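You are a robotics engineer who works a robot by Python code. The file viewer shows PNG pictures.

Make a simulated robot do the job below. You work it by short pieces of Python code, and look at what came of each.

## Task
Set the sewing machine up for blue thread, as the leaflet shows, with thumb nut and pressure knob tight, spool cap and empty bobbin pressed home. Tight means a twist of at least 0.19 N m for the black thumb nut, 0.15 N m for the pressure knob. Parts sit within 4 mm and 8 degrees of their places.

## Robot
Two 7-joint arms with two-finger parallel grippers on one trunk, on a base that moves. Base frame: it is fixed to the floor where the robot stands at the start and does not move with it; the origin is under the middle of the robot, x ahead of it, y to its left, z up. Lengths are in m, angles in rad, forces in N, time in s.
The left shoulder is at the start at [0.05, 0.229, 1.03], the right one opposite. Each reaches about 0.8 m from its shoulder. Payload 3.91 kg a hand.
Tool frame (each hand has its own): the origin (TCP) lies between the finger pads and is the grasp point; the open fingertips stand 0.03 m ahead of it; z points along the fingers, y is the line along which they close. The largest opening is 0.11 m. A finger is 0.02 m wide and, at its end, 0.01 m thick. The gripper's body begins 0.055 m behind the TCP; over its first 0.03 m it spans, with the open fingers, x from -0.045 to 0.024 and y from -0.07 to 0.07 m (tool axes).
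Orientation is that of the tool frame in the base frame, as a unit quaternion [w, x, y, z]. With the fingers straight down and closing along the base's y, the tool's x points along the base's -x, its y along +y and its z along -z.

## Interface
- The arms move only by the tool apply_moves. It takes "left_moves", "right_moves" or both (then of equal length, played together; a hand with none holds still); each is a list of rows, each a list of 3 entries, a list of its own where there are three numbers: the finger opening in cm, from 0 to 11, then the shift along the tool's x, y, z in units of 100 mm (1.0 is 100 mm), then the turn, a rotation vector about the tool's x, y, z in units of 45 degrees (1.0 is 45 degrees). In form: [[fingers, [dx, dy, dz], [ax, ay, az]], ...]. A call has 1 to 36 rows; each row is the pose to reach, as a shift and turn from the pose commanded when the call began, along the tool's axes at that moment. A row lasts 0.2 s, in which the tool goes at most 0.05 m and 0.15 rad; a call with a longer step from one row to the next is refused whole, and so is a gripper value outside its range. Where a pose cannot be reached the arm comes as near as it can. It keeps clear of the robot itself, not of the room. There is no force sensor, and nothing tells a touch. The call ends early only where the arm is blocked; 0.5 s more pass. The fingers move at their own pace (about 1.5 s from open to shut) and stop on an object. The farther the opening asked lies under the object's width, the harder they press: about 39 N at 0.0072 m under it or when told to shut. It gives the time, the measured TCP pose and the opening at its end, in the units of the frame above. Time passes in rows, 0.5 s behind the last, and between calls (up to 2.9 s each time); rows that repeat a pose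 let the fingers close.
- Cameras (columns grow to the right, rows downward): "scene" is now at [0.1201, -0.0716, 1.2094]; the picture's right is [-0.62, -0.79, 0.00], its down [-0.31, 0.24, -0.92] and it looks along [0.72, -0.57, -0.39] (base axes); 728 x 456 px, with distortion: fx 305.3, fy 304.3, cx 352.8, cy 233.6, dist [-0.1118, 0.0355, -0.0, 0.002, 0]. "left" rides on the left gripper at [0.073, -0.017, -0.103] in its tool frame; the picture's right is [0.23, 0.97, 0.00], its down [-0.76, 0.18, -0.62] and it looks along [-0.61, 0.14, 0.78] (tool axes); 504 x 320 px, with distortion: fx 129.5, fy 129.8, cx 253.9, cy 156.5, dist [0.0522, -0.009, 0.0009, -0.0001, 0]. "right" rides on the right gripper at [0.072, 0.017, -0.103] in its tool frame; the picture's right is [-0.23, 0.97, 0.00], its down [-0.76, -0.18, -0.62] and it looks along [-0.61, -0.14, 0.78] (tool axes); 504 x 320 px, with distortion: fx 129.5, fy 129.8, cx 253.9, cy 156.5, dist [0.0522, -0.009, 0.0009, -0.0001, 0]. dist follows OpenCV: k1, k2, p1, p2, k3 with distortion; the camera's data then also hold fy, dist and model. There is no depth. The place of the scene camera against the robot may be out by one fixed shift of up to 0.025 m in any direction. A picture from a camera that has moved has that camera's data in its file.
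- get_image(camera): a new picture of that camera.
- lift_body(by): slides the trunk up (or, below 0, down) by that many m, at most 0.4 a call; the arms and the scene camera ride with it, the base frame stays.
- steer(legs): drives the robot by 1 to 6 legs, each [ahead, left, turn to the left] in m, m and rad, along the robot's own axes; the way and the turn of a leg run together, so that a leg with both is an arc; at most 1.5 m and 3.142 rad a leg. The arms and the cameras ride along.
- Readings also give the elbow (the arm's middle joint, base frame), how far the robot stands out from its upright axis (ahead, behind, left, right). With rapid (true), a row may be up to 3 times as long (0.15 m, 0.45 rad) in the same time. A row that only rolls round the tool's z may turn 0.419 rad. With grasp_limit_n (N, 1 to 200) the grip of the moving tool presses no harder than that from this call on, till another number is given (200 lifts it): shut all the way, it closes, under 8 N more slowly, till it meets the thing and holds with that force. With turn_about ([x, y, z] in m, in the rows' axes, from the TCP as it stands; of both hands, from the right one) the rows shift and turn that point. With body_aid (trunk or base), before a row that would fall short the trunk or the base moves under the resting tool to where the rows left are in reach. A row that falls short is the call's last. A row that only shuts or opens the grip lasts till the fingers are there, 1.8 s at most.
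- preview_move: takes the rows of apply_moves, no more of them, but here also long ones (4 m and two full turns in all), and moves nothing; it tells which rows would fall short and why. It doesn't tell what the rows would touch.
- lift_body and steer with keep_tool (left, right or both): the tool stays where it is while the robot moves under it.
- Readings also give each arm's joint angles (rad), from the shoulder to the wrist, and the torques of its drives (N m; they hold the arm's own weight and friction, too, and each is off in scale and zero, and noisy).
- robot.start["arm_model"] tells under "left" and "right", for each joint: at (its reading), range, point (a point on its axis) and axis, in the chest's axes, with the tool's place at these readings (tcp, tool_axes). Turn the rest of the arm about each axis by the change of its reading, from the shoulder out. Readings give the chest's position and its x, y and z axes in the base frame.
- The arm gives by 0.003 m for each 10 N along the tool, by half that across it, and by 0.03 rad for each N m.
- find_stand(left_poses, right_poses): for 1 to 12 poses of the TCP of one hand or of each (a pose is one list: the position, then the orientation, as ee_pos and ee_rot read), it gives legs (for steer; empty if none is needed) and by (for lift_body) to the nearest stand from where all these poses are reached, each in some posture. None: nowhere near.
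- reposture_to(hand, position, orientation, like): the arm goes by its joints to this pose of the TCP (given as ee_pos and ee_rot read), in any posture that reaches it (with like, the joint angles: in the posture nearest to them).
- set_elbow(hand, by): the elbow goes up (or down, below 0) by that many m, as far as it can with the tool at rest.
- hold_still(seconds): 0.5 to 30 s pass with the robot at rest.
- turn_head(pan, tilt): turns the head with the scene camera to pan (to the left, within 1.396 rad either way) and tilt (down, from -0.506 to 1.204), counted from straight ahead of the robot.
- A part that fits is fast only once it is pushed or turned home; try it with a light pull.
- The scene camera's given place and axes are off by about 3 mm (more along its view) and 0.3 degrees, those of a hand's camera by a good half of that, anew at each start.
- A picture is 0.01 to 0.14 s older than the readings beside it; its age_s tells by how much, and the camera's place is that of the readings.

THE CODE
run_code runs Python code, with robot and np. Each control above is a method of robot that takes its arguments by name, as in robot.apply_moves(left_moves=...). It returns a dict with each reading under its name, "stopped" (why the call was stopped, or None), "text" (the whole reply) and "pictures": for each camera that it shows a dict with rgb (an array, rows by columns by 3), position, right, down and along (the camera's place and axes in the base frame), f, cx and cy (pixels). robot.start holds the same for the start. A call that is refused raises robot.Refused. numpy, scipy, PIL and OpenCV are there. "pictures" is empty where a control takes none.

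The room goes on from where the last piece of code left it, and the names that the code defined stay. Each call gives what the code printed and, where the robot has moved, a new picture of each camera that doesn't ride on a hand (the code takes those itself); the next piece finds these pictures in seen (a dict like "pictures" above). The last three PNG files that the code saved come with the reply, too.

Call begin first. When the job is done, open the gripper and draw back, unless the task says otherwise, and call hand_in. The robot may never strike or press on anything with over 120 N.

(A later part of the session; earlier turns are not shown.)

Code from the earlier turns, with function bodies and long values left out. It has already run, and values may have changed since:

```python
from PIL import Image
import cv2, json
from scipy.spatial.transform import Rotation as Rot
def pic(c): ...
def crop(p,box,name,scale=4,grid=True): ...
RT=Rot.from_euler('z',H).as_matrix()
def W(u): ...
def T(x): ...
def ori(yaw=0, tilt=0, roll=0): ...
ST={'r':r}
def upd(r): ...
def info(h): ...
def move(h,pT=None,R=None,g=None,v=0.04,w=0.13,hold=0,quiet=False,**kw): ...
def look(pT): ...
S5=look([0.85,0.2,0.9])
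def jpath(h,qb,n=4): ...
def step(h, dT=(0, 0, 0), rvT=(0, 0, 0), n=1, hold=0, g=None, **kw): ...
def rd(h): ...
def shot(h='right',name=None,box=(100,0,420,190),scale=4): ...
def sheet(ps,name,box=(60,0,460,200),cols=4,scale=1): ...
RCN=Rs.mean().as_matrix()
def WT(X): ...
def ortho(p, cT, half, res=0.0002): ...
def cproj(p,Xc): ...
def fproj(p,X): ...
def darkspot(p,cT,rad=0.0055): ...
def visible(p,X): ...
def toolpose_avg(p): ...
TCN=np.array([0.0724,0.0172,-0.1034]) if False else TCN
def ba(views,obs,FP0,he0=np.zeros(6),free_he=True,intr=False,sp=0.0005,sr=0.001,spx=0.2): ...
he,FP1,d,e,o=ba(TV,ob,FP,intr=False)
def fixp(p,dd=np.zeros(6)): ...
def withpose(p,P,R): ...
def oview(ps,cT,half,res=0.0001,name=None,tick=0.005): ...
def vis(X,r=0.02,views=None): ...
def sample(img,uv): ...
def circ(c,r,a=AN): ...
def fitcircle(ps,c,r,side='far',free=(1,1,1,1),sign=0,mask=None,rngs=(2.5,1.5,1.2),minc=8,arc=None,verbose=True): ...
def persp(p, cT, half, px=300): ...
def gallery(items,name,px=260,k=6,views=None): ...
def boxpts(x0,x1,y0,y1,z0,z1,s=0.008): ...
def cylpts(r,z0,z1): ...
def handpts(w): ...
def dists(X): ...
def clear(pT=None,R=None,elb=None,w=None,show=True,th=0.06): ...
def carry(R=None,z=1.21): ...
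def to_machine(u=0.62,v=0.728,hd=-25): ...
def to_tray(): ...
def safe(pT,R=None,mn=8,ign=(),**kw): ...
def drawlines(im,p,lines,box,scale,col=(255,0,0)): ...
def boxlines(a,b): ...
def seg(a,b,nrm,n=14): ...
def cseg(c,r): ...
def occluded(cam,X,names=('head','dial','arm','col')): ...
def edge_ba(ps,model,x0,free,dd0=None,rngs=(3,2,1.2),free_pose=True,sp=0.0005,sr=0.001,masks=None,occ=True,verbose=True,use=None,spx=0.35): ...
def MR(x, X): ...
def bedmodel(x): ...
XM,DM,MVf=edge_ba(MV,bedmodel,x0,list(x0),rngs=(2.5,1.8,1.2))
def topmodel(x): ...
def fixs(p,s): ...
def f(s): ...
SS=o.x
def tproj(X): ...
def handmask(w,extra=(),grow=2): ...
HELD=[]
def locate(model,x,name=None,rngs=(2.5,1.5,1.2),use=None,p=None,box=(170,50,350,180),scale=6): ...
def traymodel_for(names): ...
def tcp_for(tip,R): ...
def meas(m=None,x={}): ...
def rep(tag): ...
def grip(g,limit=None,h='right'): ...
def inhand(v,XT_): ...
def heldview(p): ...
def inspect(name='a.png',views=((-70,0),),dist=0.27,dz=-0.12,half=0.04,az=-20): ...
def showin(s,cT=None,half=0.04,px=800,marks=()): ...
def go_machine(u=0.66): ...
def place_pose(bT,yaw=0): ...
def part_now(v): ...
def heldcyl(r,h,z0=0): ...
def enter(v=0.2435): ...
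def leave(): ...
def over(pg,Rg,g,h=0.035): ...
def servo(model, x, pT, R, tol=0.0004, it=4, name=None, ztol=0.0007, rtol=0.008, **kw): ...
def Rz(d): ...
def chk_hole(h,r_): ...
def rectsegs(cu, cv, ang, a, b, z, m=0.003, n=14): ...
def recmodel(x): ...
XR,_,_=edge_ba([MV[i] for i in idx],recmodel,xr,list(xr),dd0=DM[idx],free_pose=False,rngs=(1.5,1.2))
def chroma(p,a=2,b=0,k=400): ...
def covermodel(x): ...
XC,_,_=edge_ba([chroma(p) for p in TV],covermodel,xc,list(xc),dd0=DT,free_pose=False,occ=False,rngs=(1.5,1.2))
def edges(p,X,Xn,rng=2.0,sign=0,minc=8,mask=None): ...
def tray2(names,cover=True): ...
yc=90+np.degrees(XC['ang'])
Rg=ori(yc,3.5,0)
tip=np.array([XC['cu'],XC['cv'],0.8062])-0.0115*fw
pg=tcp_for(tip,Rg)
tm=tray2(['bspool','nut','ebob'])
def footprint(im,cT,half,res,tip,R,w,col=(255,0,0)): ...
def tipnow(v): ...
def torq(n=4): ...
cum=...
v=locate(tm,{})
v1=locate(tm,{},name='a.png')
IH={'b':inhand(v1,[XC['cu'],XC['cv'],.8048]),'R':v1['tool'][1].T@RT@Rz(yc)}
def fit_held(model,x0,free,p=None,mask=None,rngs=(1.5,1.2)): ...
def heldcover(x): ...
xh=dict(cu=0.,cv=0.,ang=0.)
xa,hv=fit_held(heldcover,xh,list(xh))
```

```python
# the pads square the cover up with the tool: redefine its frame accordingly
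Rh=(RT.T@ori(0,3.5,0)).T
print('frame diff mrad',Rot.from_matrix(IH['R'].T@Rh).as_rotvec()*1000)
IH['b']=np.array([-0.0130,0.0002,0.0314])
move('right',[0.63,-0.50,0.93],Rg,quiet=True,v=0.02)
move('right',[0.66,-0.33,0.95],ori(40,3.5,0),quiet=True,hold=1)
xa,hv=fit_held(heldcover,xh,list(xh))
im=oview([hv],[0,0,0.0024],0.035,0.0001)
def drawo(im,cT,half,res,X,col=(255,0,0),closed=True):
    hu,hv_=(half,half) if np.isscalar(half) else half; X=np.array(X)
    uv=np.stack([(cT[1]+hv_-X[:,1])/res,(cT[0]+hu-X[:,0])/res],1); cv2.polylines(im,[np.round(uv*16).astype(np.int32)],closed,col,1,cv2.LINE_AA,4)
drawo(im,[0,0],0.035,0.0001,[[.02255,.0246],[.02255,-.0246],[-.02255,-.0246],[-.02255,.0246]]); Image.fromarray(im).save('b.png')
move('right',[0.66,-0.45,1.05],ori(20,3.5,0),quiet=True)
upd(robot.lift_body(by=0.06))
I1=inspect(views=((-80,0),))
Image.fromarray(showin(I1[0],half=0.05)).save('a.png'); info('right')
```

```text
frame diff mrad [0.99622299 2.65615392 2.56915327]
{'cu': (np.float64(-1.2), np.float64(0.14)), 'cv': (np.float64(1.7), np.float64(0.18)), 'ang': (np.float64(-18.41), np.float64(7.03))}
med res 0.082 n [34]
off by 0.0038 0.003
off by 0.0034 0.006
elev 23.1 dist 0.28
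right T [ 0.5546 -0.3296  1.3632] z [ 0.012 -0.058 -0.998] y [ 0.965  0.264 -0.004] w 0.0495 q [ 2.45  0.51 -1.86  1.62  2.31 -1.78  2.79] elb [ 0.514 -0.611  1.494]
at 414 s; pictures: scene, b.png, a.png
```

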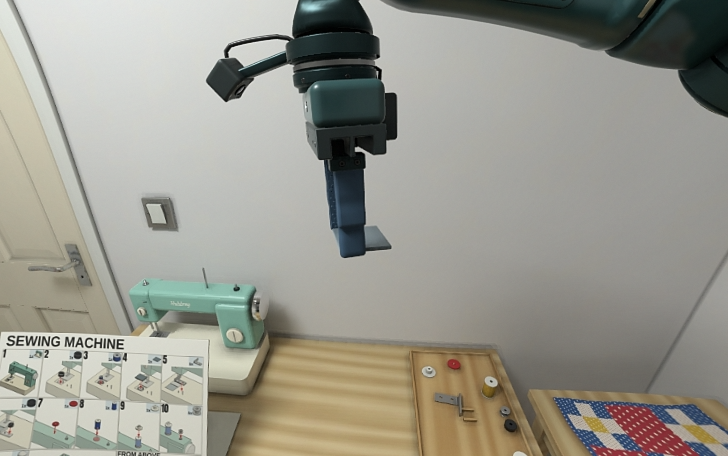

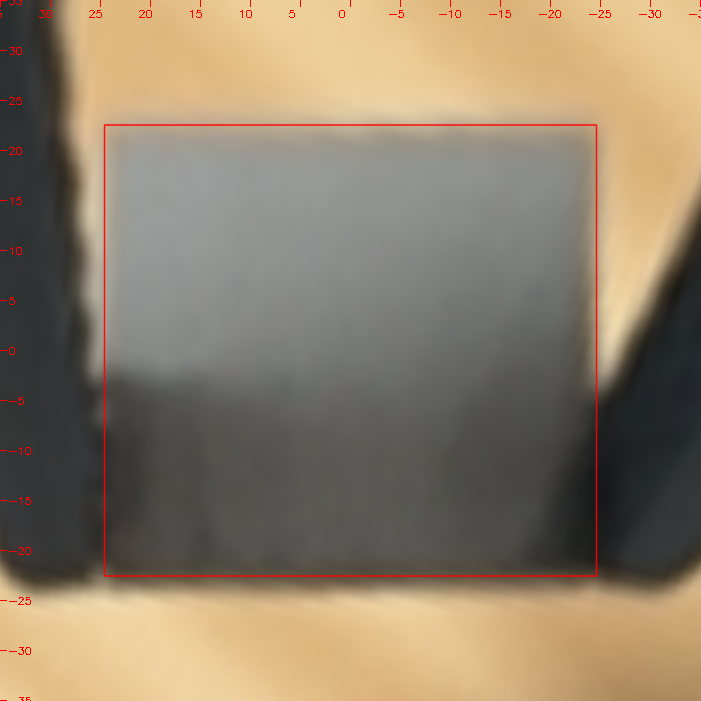

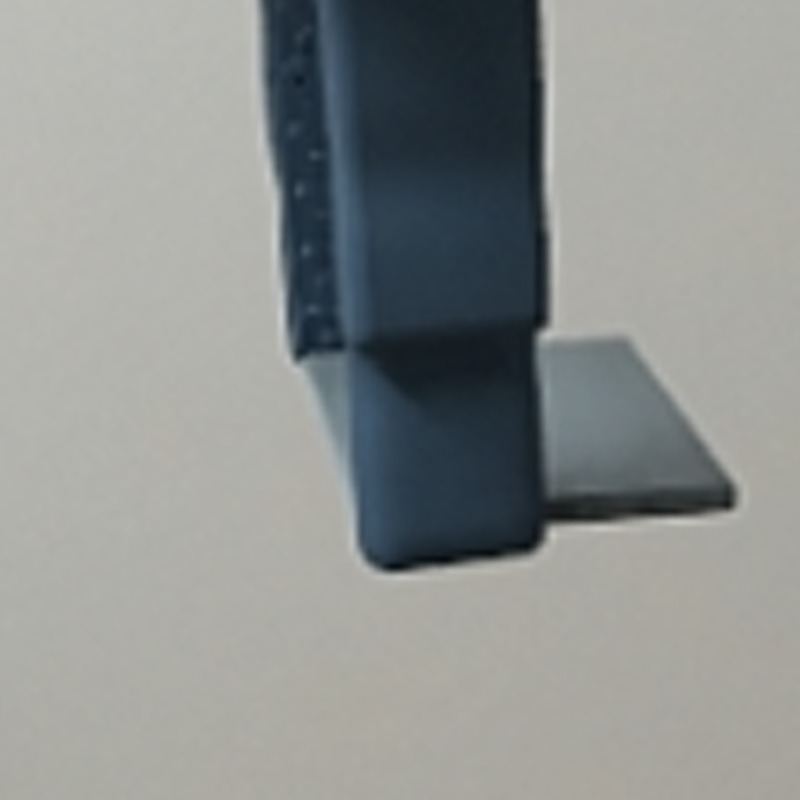

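```python
IH['b']=np.array([-0.0128,0.0001,0.0314]); IH['R']=Rh
carry(ori(10,3.5,0)); go_machine(); look([0.85,0.2,0.92])
HELD[:]=[boxpts(-.023,.023,-.025,.025,0,.003)@IH['R'].T+IH['b']]
def bed2(x):
    C=bedmodel(x)
    C.update({'r'+n:(*s,1,'all',4) for n,s in rectsegs(XR['ru'],XR['rv'],XM['psi'],XR['ra'],XR['rb'],XM['zb']).items()})
    return C
enter()
RC_=np.array([.8373,.24345,0]); ypsi=np.degrees(XM['psi'])
pp,Rp=place_pose(RC_+[0,0,0.866],ypsi); print(pp,T(Rp[:,2]))
safe(pp+[-0.013,0,0.012],Rp,mn=7,quiet=True); clear()
safe(pp+[-0.002,0,0],Rp,mn=4,hold=1);clear()
v=servo(bed2,XM,pp,Rp,tol=0.0004,name='a.png')
print(part_now(v)); clear()
S=fixs(pic('scene'),SS); Image.fromarray(persp(S,[0.85,0.2435,0.93],0.08,800)[0]).save('b.png')
```

```text
right T [ 0.6354 -0.5698  1.2087] z [ 0.066  0.017 -0.998] y [-0.166  0.986  0.005] w 0.0495 q [ 2.26  1.42 -1.92  2.05  1.77 -1.78  0.9 ] elb [ 0.467 -0.817  1.319]
body (array([ 0.123, -0.38 ]), np.float64(25.0), 1.2811) [0.402, 0.295, 0.439, 0.596]
body (array([0.107, 0.773]), np.float64(-25.5), 1.2833) [0.403, 0.295, 0.438, 0.597]
body (array([0.66, 0.74]), np.float64(-25.6), 1.2826) [0.403, 0.295, 0.439, 0.596]
body (array([0.656, 0.73 ]), np.float64(-25.2), 1.2823) [0.403, 0.295, 0.439, 0.596]
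right T [0.8262 0.2346 1.209 ] z [ 0.051 -0.04  -0.998] y [0.642 0.767 0.002] w 0.0495 q [ 2.26  1.42 -1.92  2.05  1.77 -1.78  0.89] elb [0.529 0.199 1.32 ]
clear mm {}
clear mm {'leaf': 24, 'head': 36, 'tpin': 39, 'arm': 41, 'dial': 47}
[0.82260775 0.24326673 0.89656001] [ 0.06104756  0.000346   -0.9981348 ]
clear mm {'tpin': 18, 'dial': 21, 'leaf': 31, 'head': 31, 'arm': 36, 'fore_leaf': 39}
right T [0.8219 0.241  0.896 ] z [ 0.059  0.008 -0.998] y [-0.01   1.     0.007] w 0.0495 q [ 1.48  1.3  -2.15  1.92  1.26 -0.9   0.28] elb [0.572 0.19  1.261]
clear mm {'tpin': 6, 'dial': 8, 'head': 18, 'arm': 23, 'fore_leaf': 38, 'leaf': 48}
 err mm [0.59 0.95 0.23] mrad [-6.8 -0.5 -5.5] corr [ 0.1 -0.4  0. ]
 err mm [ 0.2   0.28 -0.  ] mrad [-5.6  1.6 -4.9] corr [-0.3 -0.7 -0.2]
(array([0.83709797, 0.24322226, 0.86602421]), array([-0.00163229, -0.00559945,  0.99998299]))
clear mm {'tpin': 6, 'dial': 8, 'head': 18, 'arm': 23, 'fore_leaf': 38, 'leaf': 48}
at 440 s; pictures: scene, a.png, b.png
```

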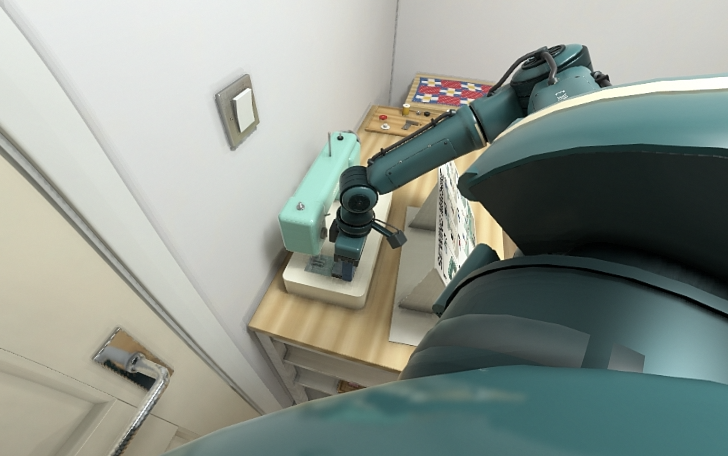

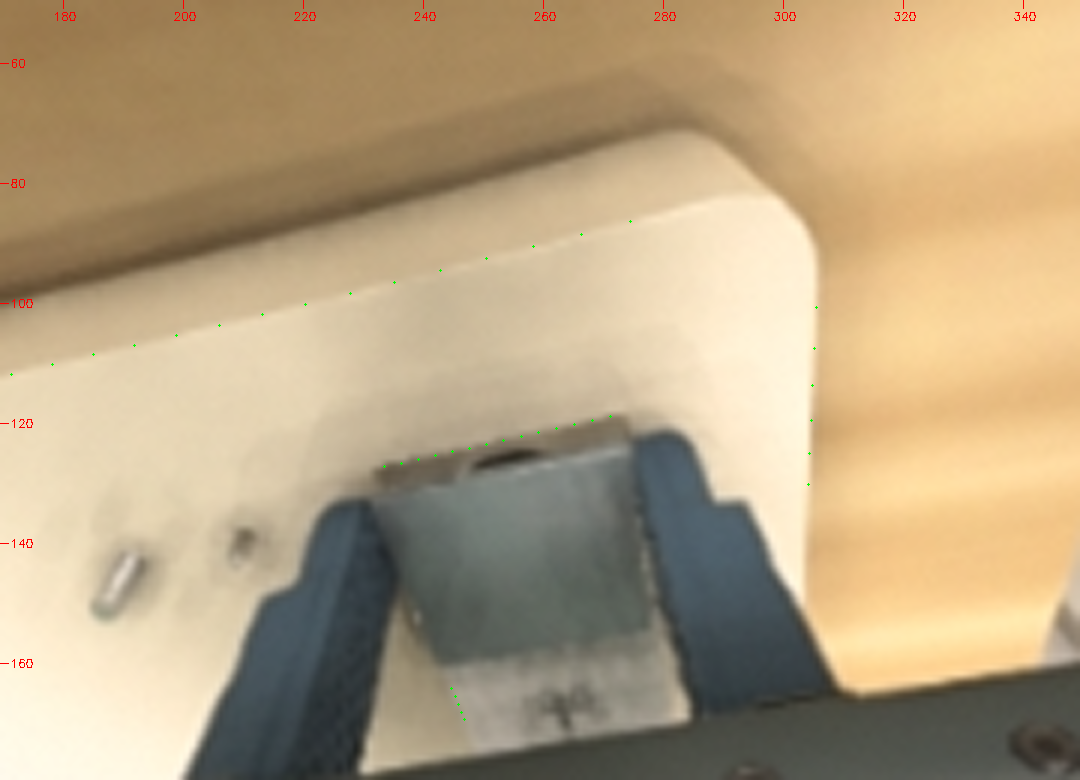

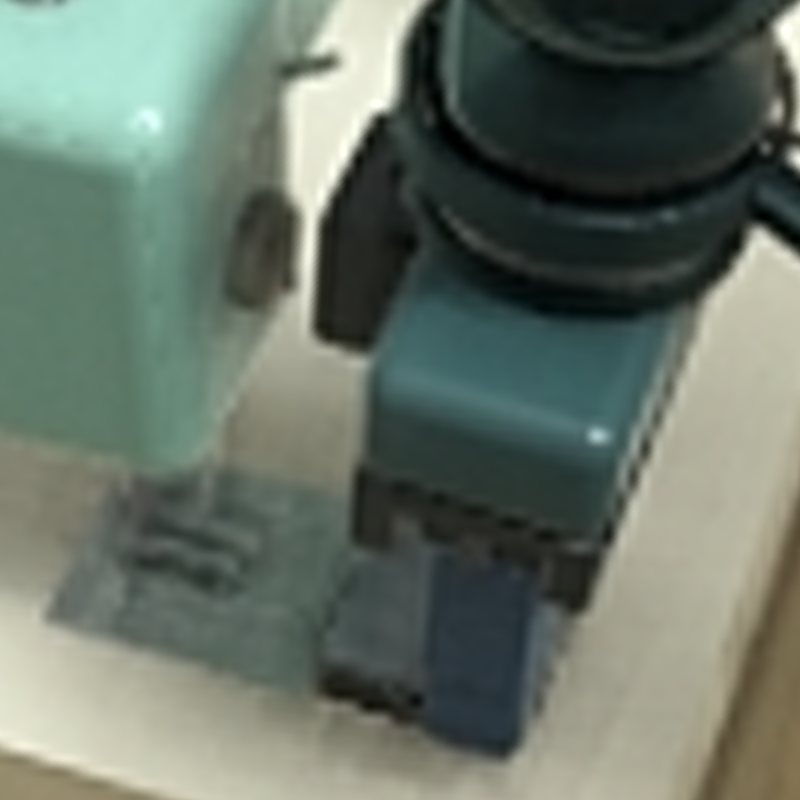

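```python
pp,Rp=place_pose(RC_+[0,0,0.8583],ypsi)
step('right',(0,0,-0.005),n=3,hold=1)
v=servo(bed2,XM,pp,Rp,tol=0.0003,it=7,ztol=0.0008,name='a.png')
print(part_now(v)); clear()
im=oview([v],[.8373,.24345,.8573],0.04,0.0001)
b,_=part_now(v)
drawo(im,[.8373,.24345],0.04,0.0001,np.array([[.0235,.0256],[.0235,-.0256],[-.0235,-.0256],[-.0235,.0256]])+RC_[:2]); Image.fromarray(im).save('b.png')
```

```text
err mm [-0.22 -0.13 -2.13] mrad [-5.6 -0.1 -4.8] corr [-0.3 -0.  -0.7]
 err mm [-0.26 -0.08 -1.09] mrad [-6.   0.9 -4.8] corr [ 0.2  0.3 -0.3]
 err mm [-0.18  0.06 -0.23] mrad [-6.9  0.3 -5. ] corr [ 0.1  0.3 -0.2]
(array([0.83747764, 0.24343558, 0.85853899]), array([-0.00025137, -0.00688757,  0.99997625]))
clear mm {'tpin': 6, 'dial': 7, 'head': 17, 'arm': 23, 'fore_leaf': 35, 'leaf': 52}
at 442 s; pictures: scene, a.png, b.png
```

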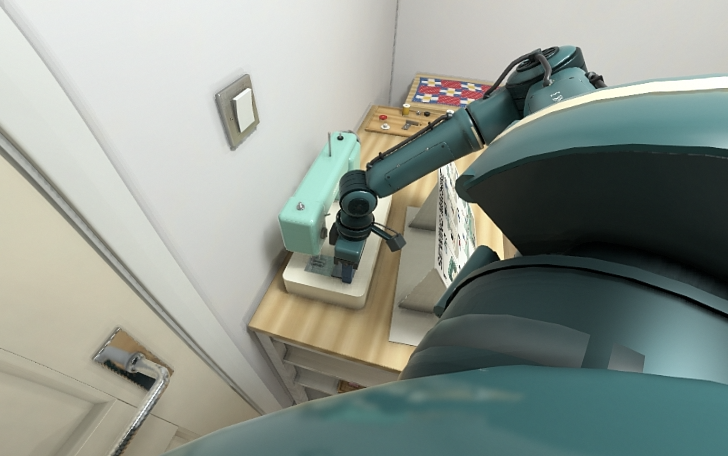

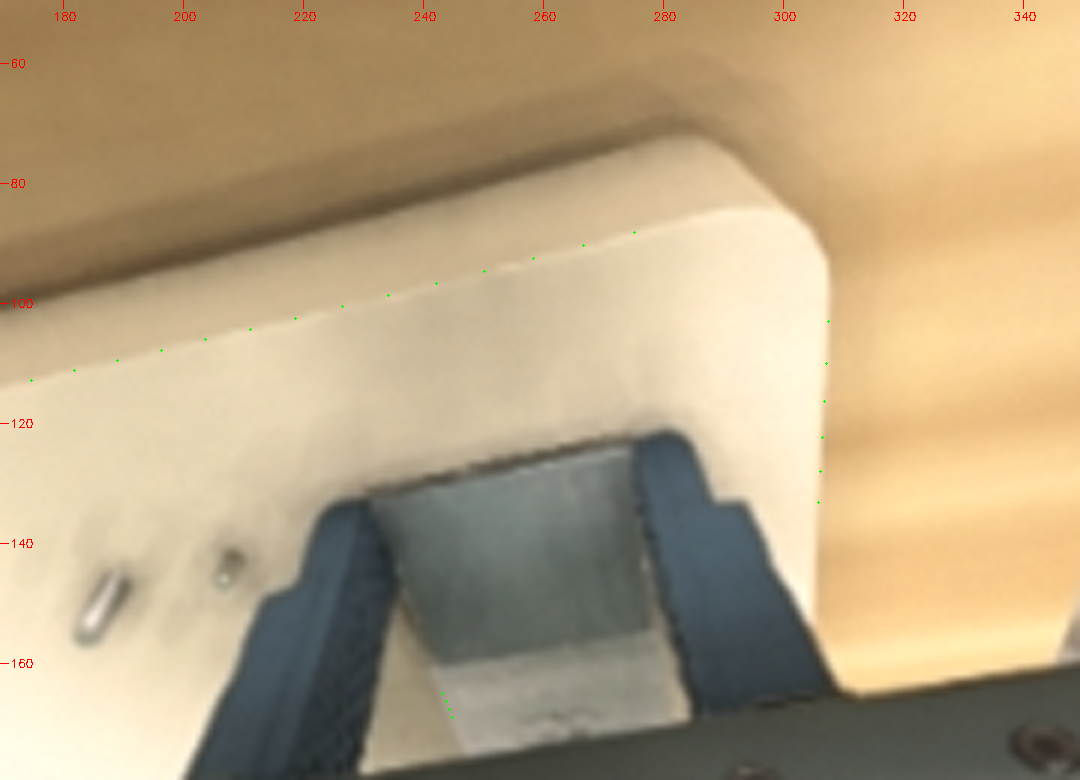

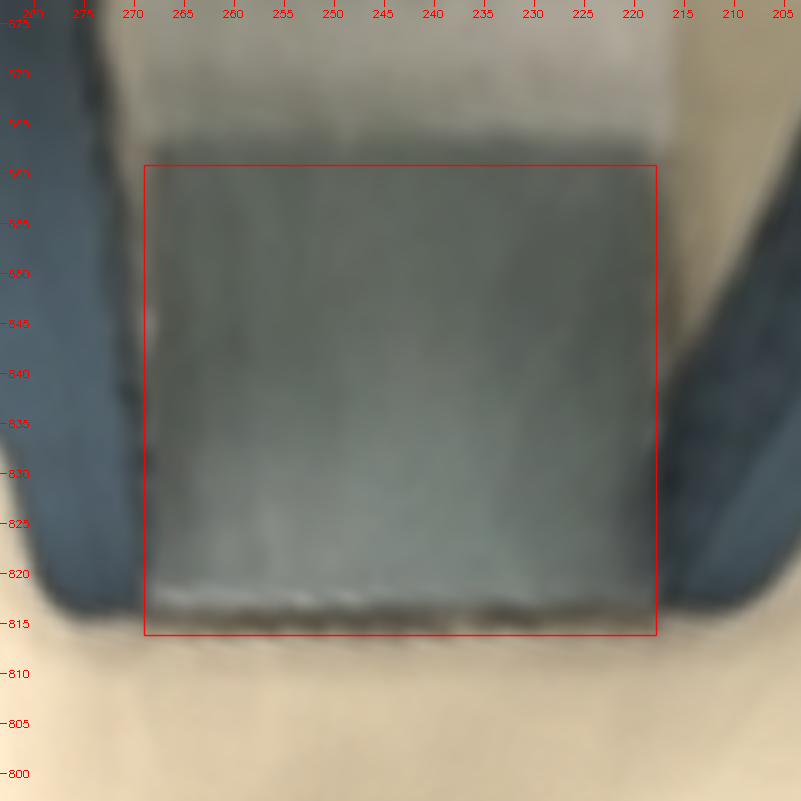

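```python
grip(5.6); HELD[:]=[]
step('right',(-0.004,0,0.012),n=3,hold=1)
def bed3(x):
    C=bedmodel(x); del C['well']; return C
v=locate(bed3,XM,name='a.png'); AV=[v]
safe([0.812,0.2435,0.93],ori(0,6,0),hold=1,g=8)
v=locate(bed3,XM); AV.append(v)
safe([0.81,0.2435,0.99],ori(0,4,0),hold=1)
v=locate(bed3,XM); AV.append(v)
S=fixs(pic('scene'),SS)
Image.fromarray(np.hstack([persp(p,[0.8374,0.2435,0.857],0.04,400)[0] for p in AV+[S]])).save('b.png')
ims=[oview([p],[.8373,.24345,.8565],0.035,0.000175) for p in AV+[S]]
for im in ims: drawo(im,[.8373,.24345],0.035,0.000175,np.array([[.0235,.0256],[.0235,-.0256],[-.0235,-.0256],[-.0235,.0256]])+RC_[:2])
Image.fromarray(np.hstack(ims)).save('c.png')
```

```text
width 0.0562
right T [0.8119 0.2427 0.929 ] z [ 0.102 -0.003 -0.995] y [-0.001  1.    -0.004] w 0.0801 q [ 1.52  1.42 -2.11  2.03  1.25 -0.96  0.27] elb [0.537 0.196 1.269]
right T [0.8088 0.2448 0.9905] z [ 0.071  0.001 -0.998] y [0.005 1.    0.002] w 0.0801 q [ 1.62  1.51 -1.99  2.13  1.36 -1.19  0.22] elb [0.514 0.201 1.277]
at 446 s; pictures: scene, a.png, b.png, c.png
```

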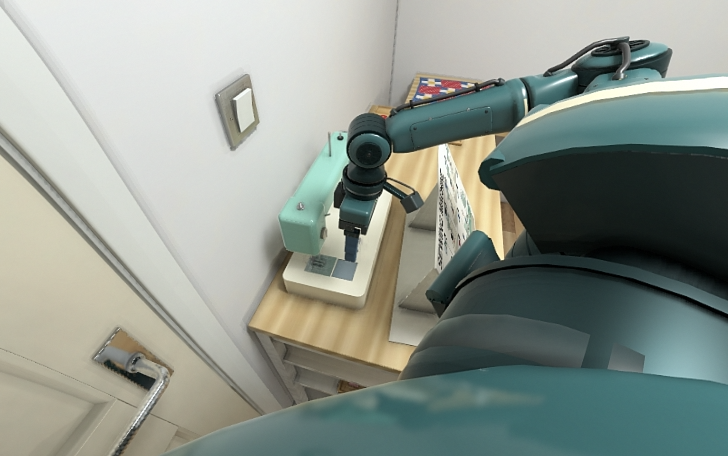

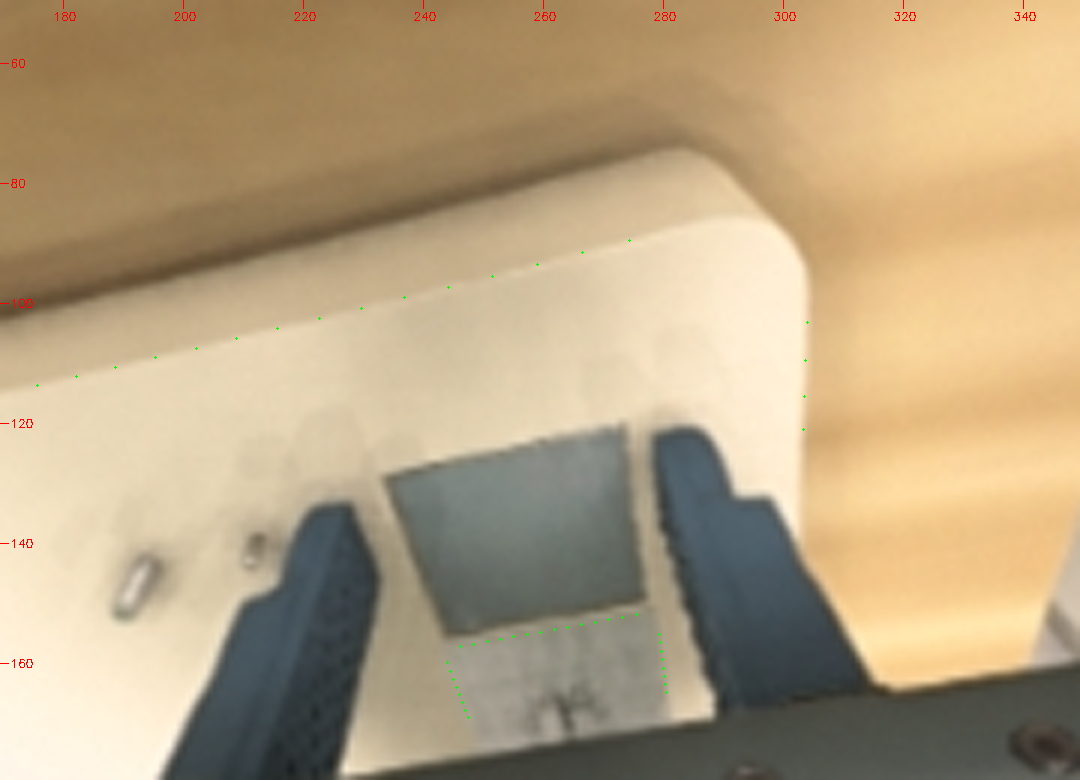

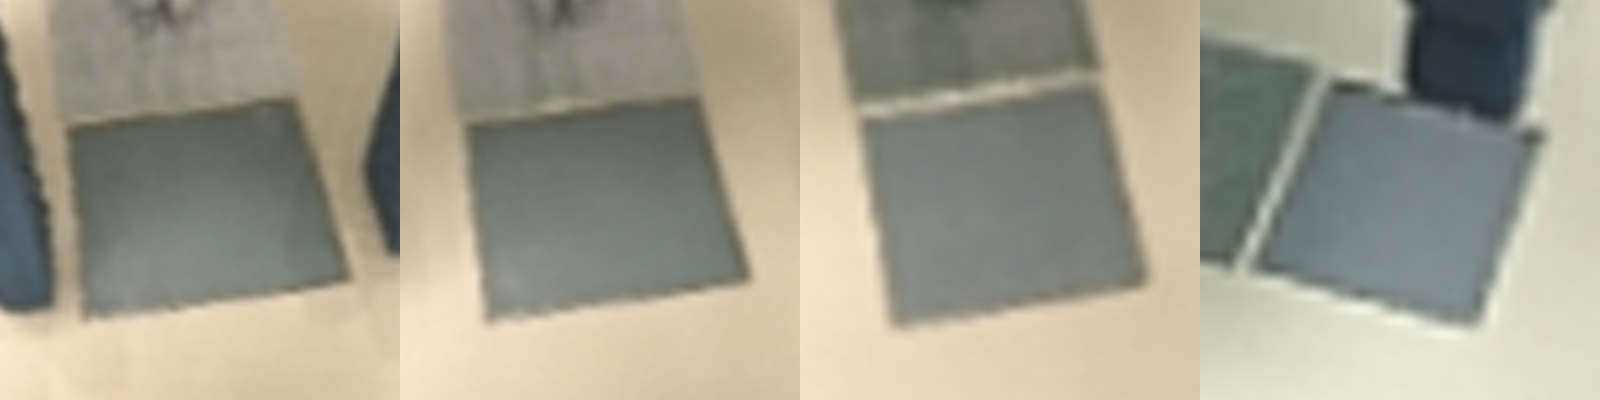

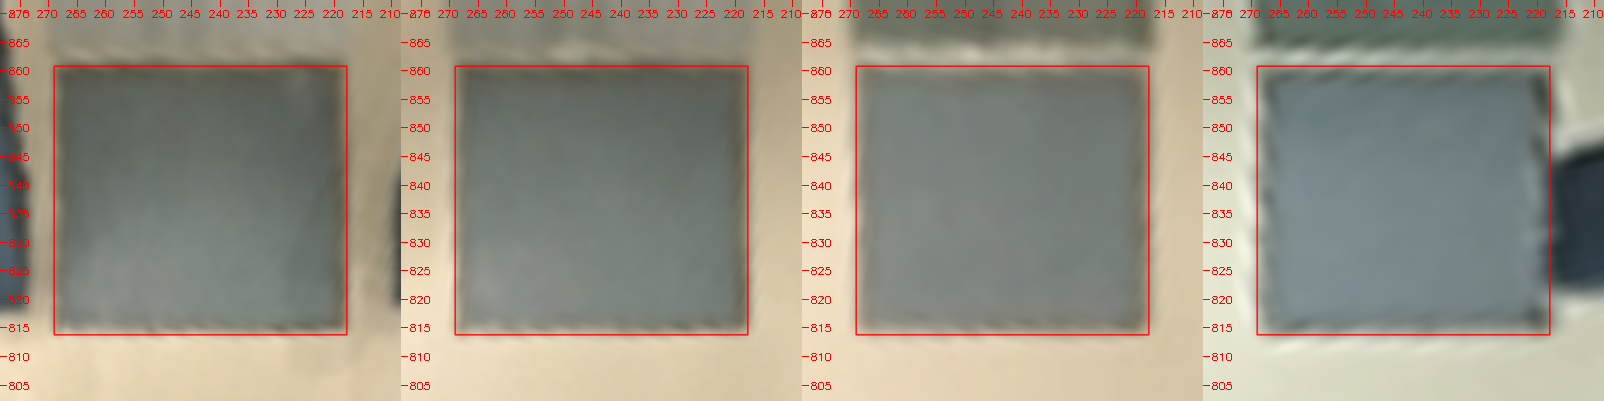

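```python
def bed4(x):
    C=bed3(x)
    C.update({'r'+n:(*s,1,'all',6) for n,s in rectsegs(XR['ru'],XR['rv'],XM['psi'],XR['ra']-.0003,XR['rb']-.0003,XM['zb']).items()})
    return C
PV=[]
safe([0.81,0.18,0.96],ori(0,4,0),quiet=True)
for p_,o_ in [([0.815,0.175,0.91],(0,5,0)),([0.83,0.17,0.905],(0,14,0)),([0.825,0.145,0.905],(0,12,0)),([0.79,0.17,0.905],(0,0,0)),([0.80,0.15,0.905],(30,0,0)),([0.795,0.14,0.905],(60,0,0)),([0.80,0.14,0.91],(0,0,0)),([0.795,0.15,0.91],(-45,0,0)),([0.79,0.14,0.91],(-75,0,0))]:
    try:
        safe(p_,ori(*o_),mn=8,hold=1,quiet=True,g=7); PV.append(locate(bed4,XM)); clear(th=0.03)
    except Exception as ex: print(p_,o_,ex)
safe([0.795,0.16,0.95],ori(-20,0,0),mn=8,quiet=True)
safe([0.81,0.17,1.0],ori(0,4,0),mn=8)
SV=[fixs(pic('scene'),SS)]
def pegview(ps,cT,half=0.012,px=200,h=0.016,r=0.0025):
    out=[]
    for p in ps:
        im,el,dist=persp(p,cT,half,px); cv2.line(im,(px//2,0),(px//2,12),(255,0,0),1); cv2.line(im,(px//2,px-12),(px//2,px),(255,0,0),1)
        cam=T(p['position'])-cT; cv2.putText(im,'%d az%d'%(el,np.degrees(np.arctan2(cam[1],cam[0]))),(3,22),0,.4,(0,0,255),1)
        g=im.astype(float); out.append(np.clip((g-g.mean())*2+150,0,255).astype(np.uint8))
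    return np.hstack(out)
allv=PV+SV+[fixs(S5,SS)]
n=len(allv); k=(n+1)//2
def two(im): 
    w=200*k; a=im[:,:w]; b=im[:,w:]; b=np.hstack([b,np.zeros((200,w-b.shape[1],3),np.uint8)]); return np.vstack([a,b])
Image.fromarray(np.vstack([two(pegview(allv,np.array([.8245,.1862,.860]))),two(pegview(allv,np.array([.8245,.1602,.865])))])).save('a.png')
```

```text
clear mm {'tpin': 20, 'head': 28, 'dial': 28}
clear mm {'tpin': 22, 'dial': 24, 'head': 25, 'fore_leaf': 26, 'arm': 27}
clear mm {'fore_leaf': 25}
off by 0.0041 0.008
clear mm {'leaf': 15}
clear mm {'leaf': 19, 'arm': 28}
clear mm {'arm': 27, 'leaf': 29}
clear mm {'leaf': 20}
clear mm {'arm': 28}
clear mm {}
right T [0.8102 0.1684 1.0001] z [ 0.072  0.006 -0.997] y [-0.001  1.     0.006] w 0.0697 q [ 1.57  1.52 -1.87  1.88  1.48 -1.21 -0.06] elb [0.512 0.204 1.277]
at 463 s; pictures: scene, a.png
```

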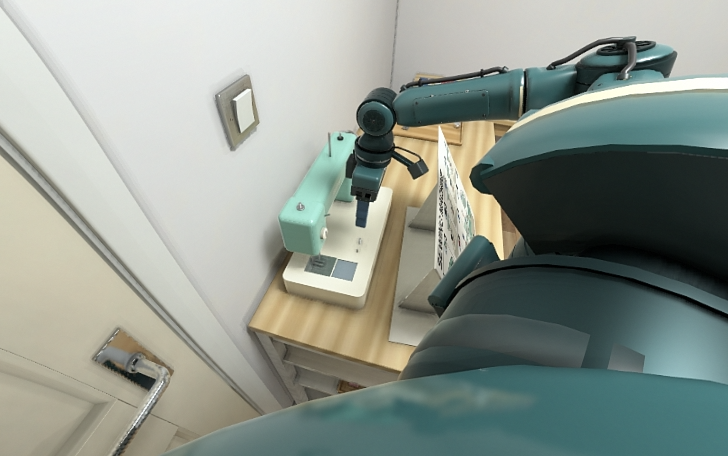

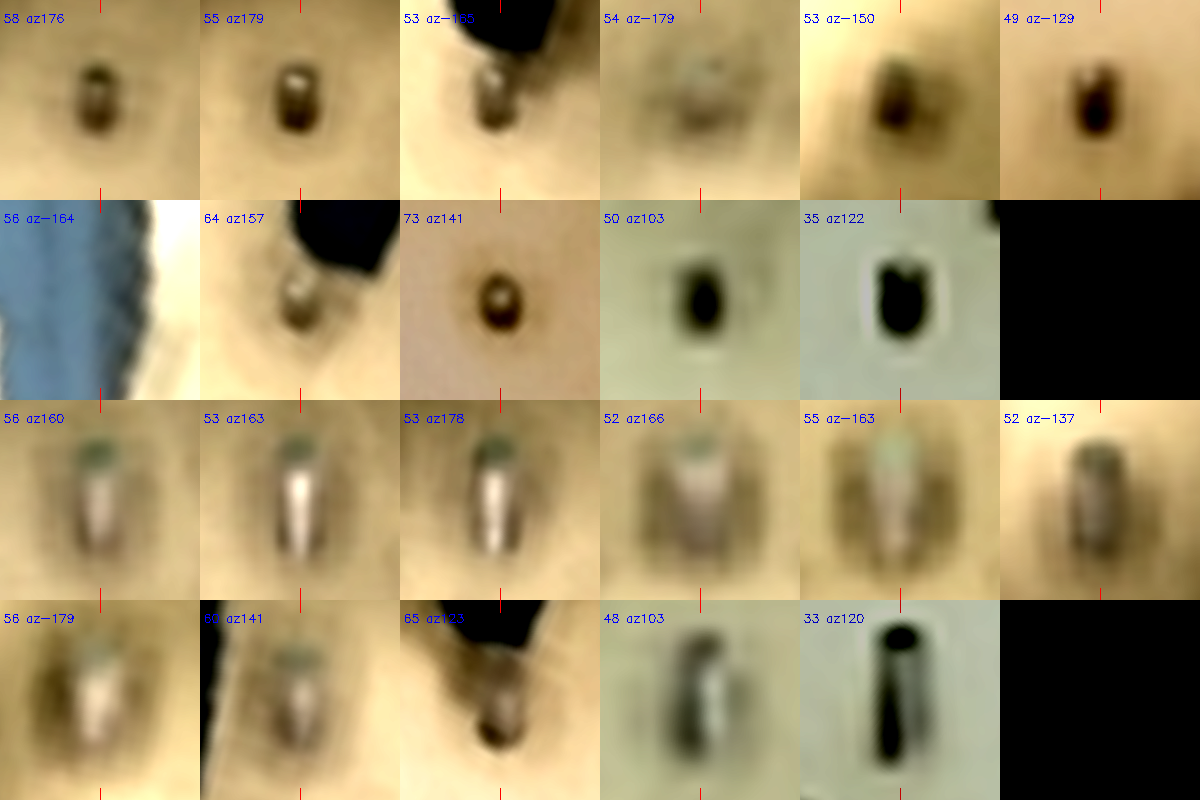

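```python
PEG=np.array([.82415,.18645]);STUD=np.array([.8243,.1605])
G1=np.array([.80264,-.5562]);G2=np.array([.80794,-.53087])
gy=np.degrees(np.arctan2(*(G2-G1)[::-1]))+90; print('guide yaw',gy)
def gview(p,z,half=0.045,res=0.0002,c=(0.01,-0.005)):
    # top view in the guide's frame (as it will lie on the machine; origin at hole 1)
    q=dict(p); Rg_=RT@Rz(gy)@RT.T; o=W([*G1,0])
    q['position']=Rg_.T@(p['position']-o)
    for k in ('right','down','along'): q[k]=Rg_.T@p[k]
    return q
GV=[gview(p,0) for p in vis([.80,-.56,.81],0.03)]
for q in GV: print(T(q['position']).round(3))
Image.fromarray(np.hstack([oview(GV,[0.012,-0.008,z],0.04,0.00016,tick=0.01) for z in (0.808,0.815,0.819)])).save('a.png')
Image.fromarray(np.hstack([oview(GV,[0.012,-0.008,z],0.04,0.00016,tick=0.01) for z in (0.817,0.821,0.823)])).save('b.png')
```

```text
guide yaw 168.18203944533593
[0.112 0.03  1.102]
[0.148 0.056 1.024]
[0.068 0.04  1.027]
[0.076 0.006 1.034]
[0.066 0.07  1.033]
[ 0.195 -0.062  1.012]
[ 0.031 -0.023  1.034]
[ 0.02  -0.013  1.033]
[-0.     0.042  1.037]
[0.024 0.095 1.045]
[0.065 0.114 1.043]
[-0.019  0.036  1.105]
[ 0.054 -0.038  1.105]
[0.207 0.029 1.015]
[0.153 0.037 0.974]
[0.072 0.018 1.068]
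[0.181 0.111 1.003]
at 463 s; pictures: a.png, b.png
```

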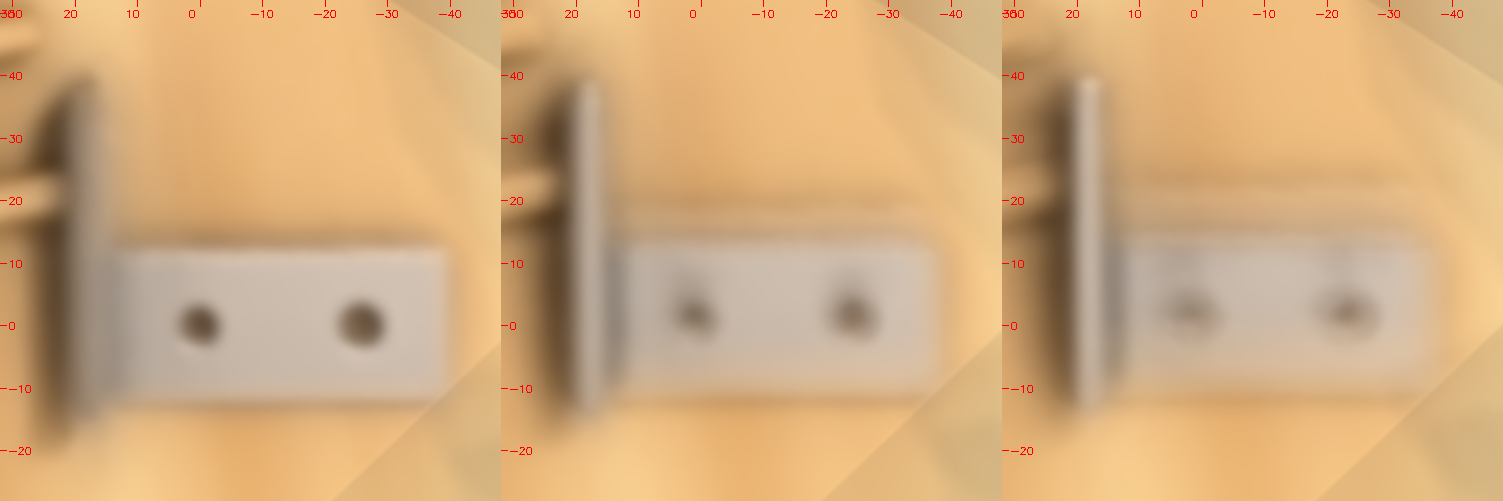

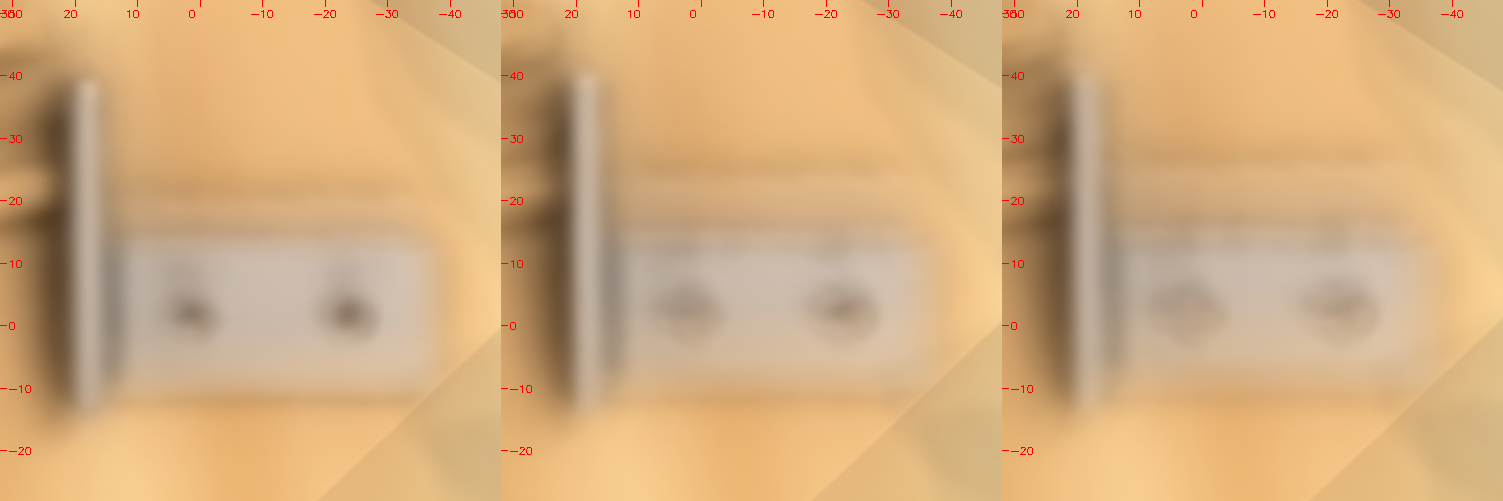

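```python
leave()
Rg=ori(gy,5,0)
tip=np.array([*G1,0])+Rz(gy)@[0.002,0.018,0]+[0,0,0.8108]; pg=tcp_for(tip,Rg); print(tip)
move('right',[0.72,-0.56,1.08],ori(90,5,0),g=1.1)
over(pg,Rg,1.1,h=0.035)
tm=traymodel_for(['nut','ebob','bspool','cap','felt'])
v=servo(tm,{},pg+[0,0,0.014],Rg,name='a.png',tol=0.0004)
```

```text
off by 0.0041 0.008
off by 0.0037 0.012
right T [0.8227 0.2335 1.2108] z [ 0.17  -0.068 -0.983] y [ 0.346  0.938 -0.005] w 0.0697 q [ 1.85  1.52 -1.44  2.12  1.7  -1.75  0.54] elb [0.509 0.204 1.294]
body (array([0.662, 0.76 ]), np.float64(-24.8), 1.2832) [0.391, 0.295, 0.439, 0.599]
body (array([0.103, 0.752]), np.float64(26.1), 1.2835) [0.392, 0.295, 0.439, 0.599]
body (array([ 0.084, -0.358]), np.float64(23.3), 1.2833) [0.391, 0.295, 0.439, 0.599]
body (array([ 0.148, -0.381]), np.float64(24.9), 1.2832) [0.391, 0.295, 0.438, 0.599]
[ 0.79699594 -0.57340885  0.8108    ]
right T [ 0.7212 -0.5618  1.0804] z [ 0.002  0.089 -0.996] y [-1.    -0.002 -0.003] w 0.032 q [ 1.59  1.29 -1.64  1.71  1.63 -1.46 -0.73] elb [ 0.507 -0.791  1.286]
off by 0.004 0.005
right T [ 0.802  -0.576   0.8733] z [-0.081  0.019 -0.997] y [-0.202 -0.979 -0.002] w 0.0111 q [ 1.28  0.92 -1.68  1.    1.67 -1.24 -2.44] elb [ 0.565 -0.701  1.172]
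 err mm [ -2.54   0.99 -18.83] mrad [-2.1  4.8 -5.7] corr [-0.2  0.6  0.1]
 err mm [-0.3  -1.55 -1.85] mrad [-3.2  4.  -6.5] corr [-0.  -0.8  0.3]
 err mm [ 0.6   0.55 -0.82] mrad [-3.4  4.8 -5.3] corr [ 0.1 -0.6 -0.4]
 err mm [ 0.08 -0.64  0.11] mrad [-3.4  3.5 -5.9] corr [-0.   0.1 -0. ]
at 494 s; pictures: scene, a.png
```

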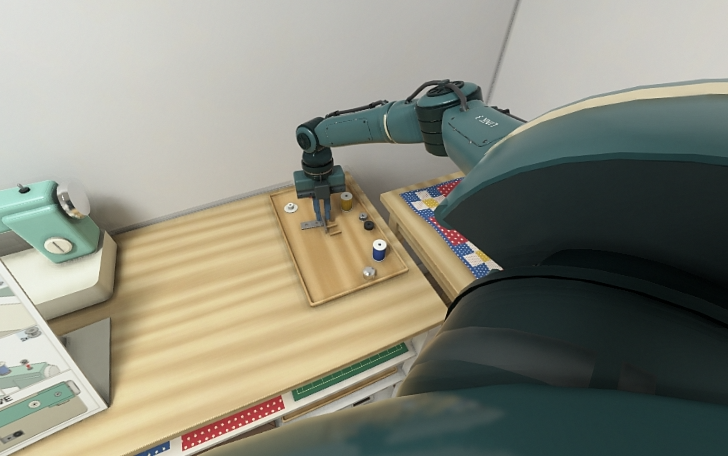

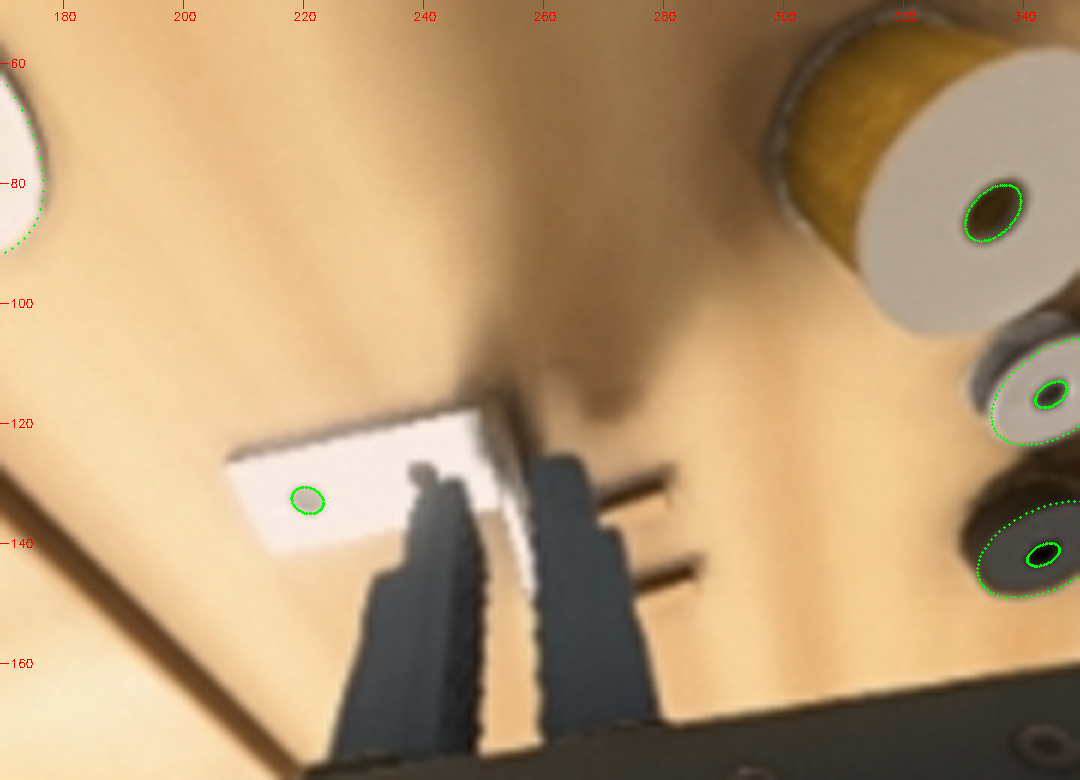

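```python
v=servo(tm,{},pg,Rg,tol=0.0004,it=5,rtol=0.005)
grip(0,20)
TRAYH=['yspool']
tm=traymodel_for(['nut','ebob','bspool','cap','felt'])
v1=locate(tm,{},name='a.png'); print((tipnow(v1)*1000).round(2),(tip*1000).round(2))
g2=fitcircle([v1],FP1['g2'],.00335,'all',free=(1,1,0,0),mask=False,sign=1)
g1=fitcircle([v1],FP1['g1'],.00284,'all',free=(1,1,0,0),mask=handmask(v1['w'],grow=0),sign=1)
```

```text
err mm [  0.08  -0.64 -13.87] mrad [-3.3  3.6 -5.9] corr [-0.   0.1 -0. ]
 err mm [ 0.34 -0.44 -0.25] mrad [-2.3  4.   2.4] corr [ 0.3 -0.8  0.2]
 err mm [-0.57  0.04 -0.32] mrad [-3.   4.1  2.6] corr [ 0.6  0.7 -0.7]
 err mm [ 0.3  -0.57  0.76] mrad [-3.1  4.1  2.1] corr [ 0.2  0.8 -0.1]
 err mm [0.73 0.64 0.66] mrad [-2.8  5.1  2.4] corr [-0.1 -0.2  0.4]
width 0.0031
[ 796.34 -573.42  809.97] [ 797.   -573.41  810.8 ]
circle [ 807.97 -531.22  807.94    3.35] n 72 med 0.038
circle [ 802.71 -556.5   807.93    2.84] n 44 med 0.041
at 498 s; pictures: scene, a.png
```

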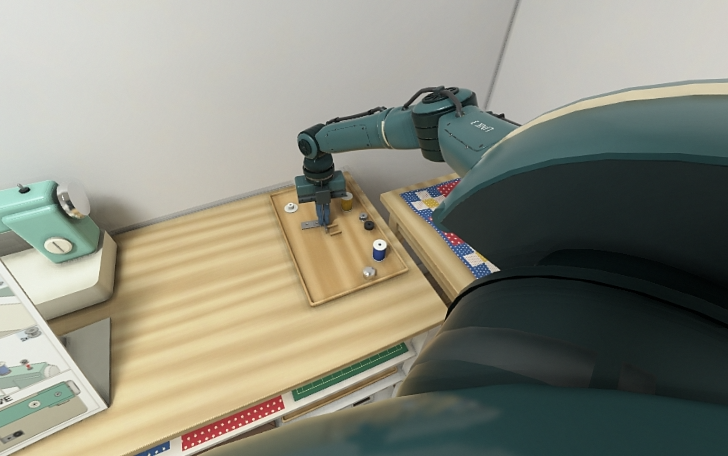

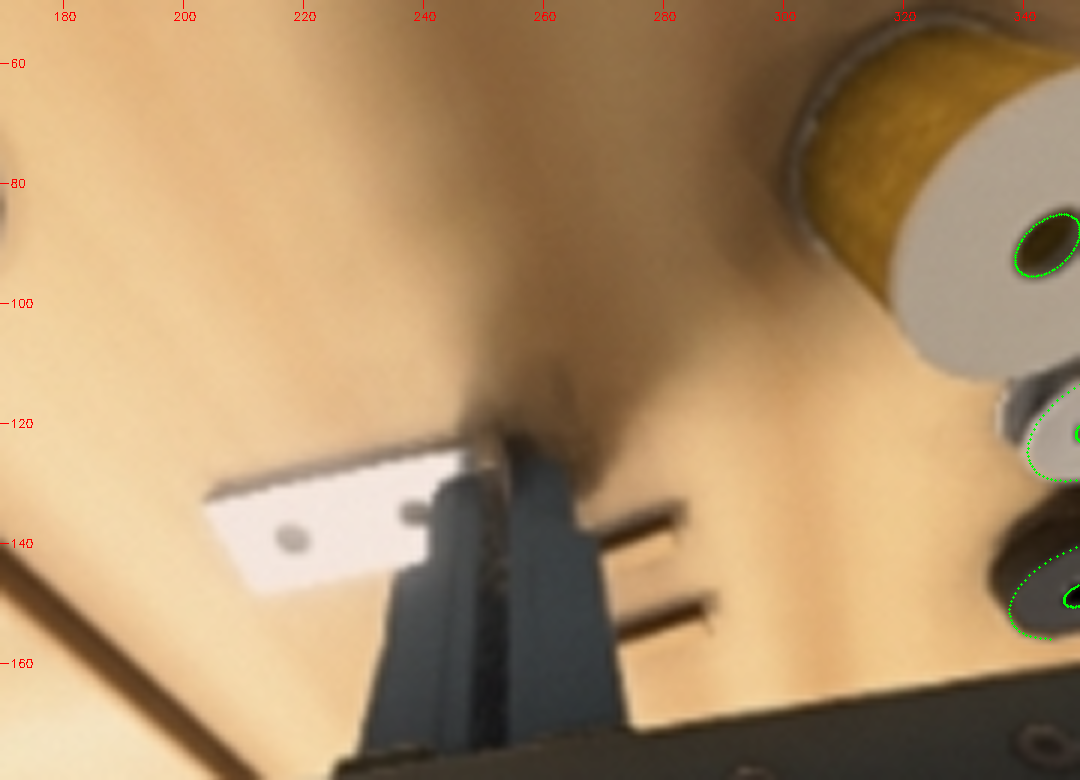

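```python
gy2=np.degrees(np.arctan2(*(g2[:2]-g1[:2])[::-1]))+90; print(gy2)
gy2=(gy+gy2)/2
IH={'b':inhand(v1,[g1[0],g1[1],.8049]),'R':v1['tool'][1].T@RT@Rz(gy2)}; print(IH['b']*1000)
def chk_guide(p=None,name=None):
    p=p or shot(); hv=heldview(p)
    a=fitcircle([hv],[0,0,.003],.00284,'all',free=(1,1,0,0),mask=handmask(p['w'],grow=0),sign=0,rngs=(1.5,1.2),minc=5)
    b=fitcircle([hv],[0,-.0259,.003],.00335,'all',free=(1,1,0,0),mask=False,sign=0,rngs=(1.5,1.2),minc=5)
    if name:
        im=oview([hv],[0.005,-0.01,.003],0.04,0.0001)
        for c_,r_ in (([0,0,0],.003),([0,-.0259,0],.0035)): drawo(im,[0.005,-0.01],0.04,0.0001,circ(c_,r_))
        drawo(im,[0.005,-0.01],0.04,0.0001,[[.012,.016],[.012,-.0395],[-.012,-.0395],[-.012,.016]])
        Image.fromarray(im).save(name)
chk_guide(v1)
step('right',(0,0.001,0.008),n=4,hold=1); chk_guide()
step('right',(0,0,0.035),n=5,hold=1); chk_guide(name='a.png')
move('right',[0.72,-0.54,1.03],ori(90,5,0),quiet=True)
move('right',[0.68,-0.50,1.08],ori(0,5,0),quiet=True)
upd(robot.lift_body(by=0.06))
I1=inspect(views=((0,0),(-70,0)),dz=-0.08)
Image.fromarray(np.hstack([showin(s,half=0.05,px=700) for s in I1])).save('b.png'); info('right'); chk_guide()
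```

```text
168.24442576282377
[  3.1493466  -17.85523381  34.89088401]
circle [ 0.02 -0.01  3.    2.84] n 45 med 0.046
circle [  0.04 -25.84   3.     3.35] n 72 med 0.041
circle [ 0.04 -0.03  3.    2.84] n 45 med 0.075
circle [ -0.02 -25.83   3.     3.35] n 72 med 0.111
circle [ 0.07 -0.44  3.    2.84] n 49 med 0.058
circle [  0.3  -26.05   3.     3.35] n 48 med 0.054
off by 0.0056 0.007
elev 17.2 dist 0.27
elev 17.9 dist 0.268
right T [ 0.5527 -0.3284  1.4024] z [ 0.028 -0.071 -0.997] y [ 0.906  0.423 -0.004] w 0.0031 q [ 2.54  0.44 -1.91  1.5   2.38 -1.83  2.55] elb [ 0.489 -0.6    1.518]
circle [-0.86  0.63  3.    2.84] n 26 med 0.091
circle [  0.22 -25.24   3.     3.35] n 52 med 0.278
at 515 s; pictures: scene, a.png, b.png
```

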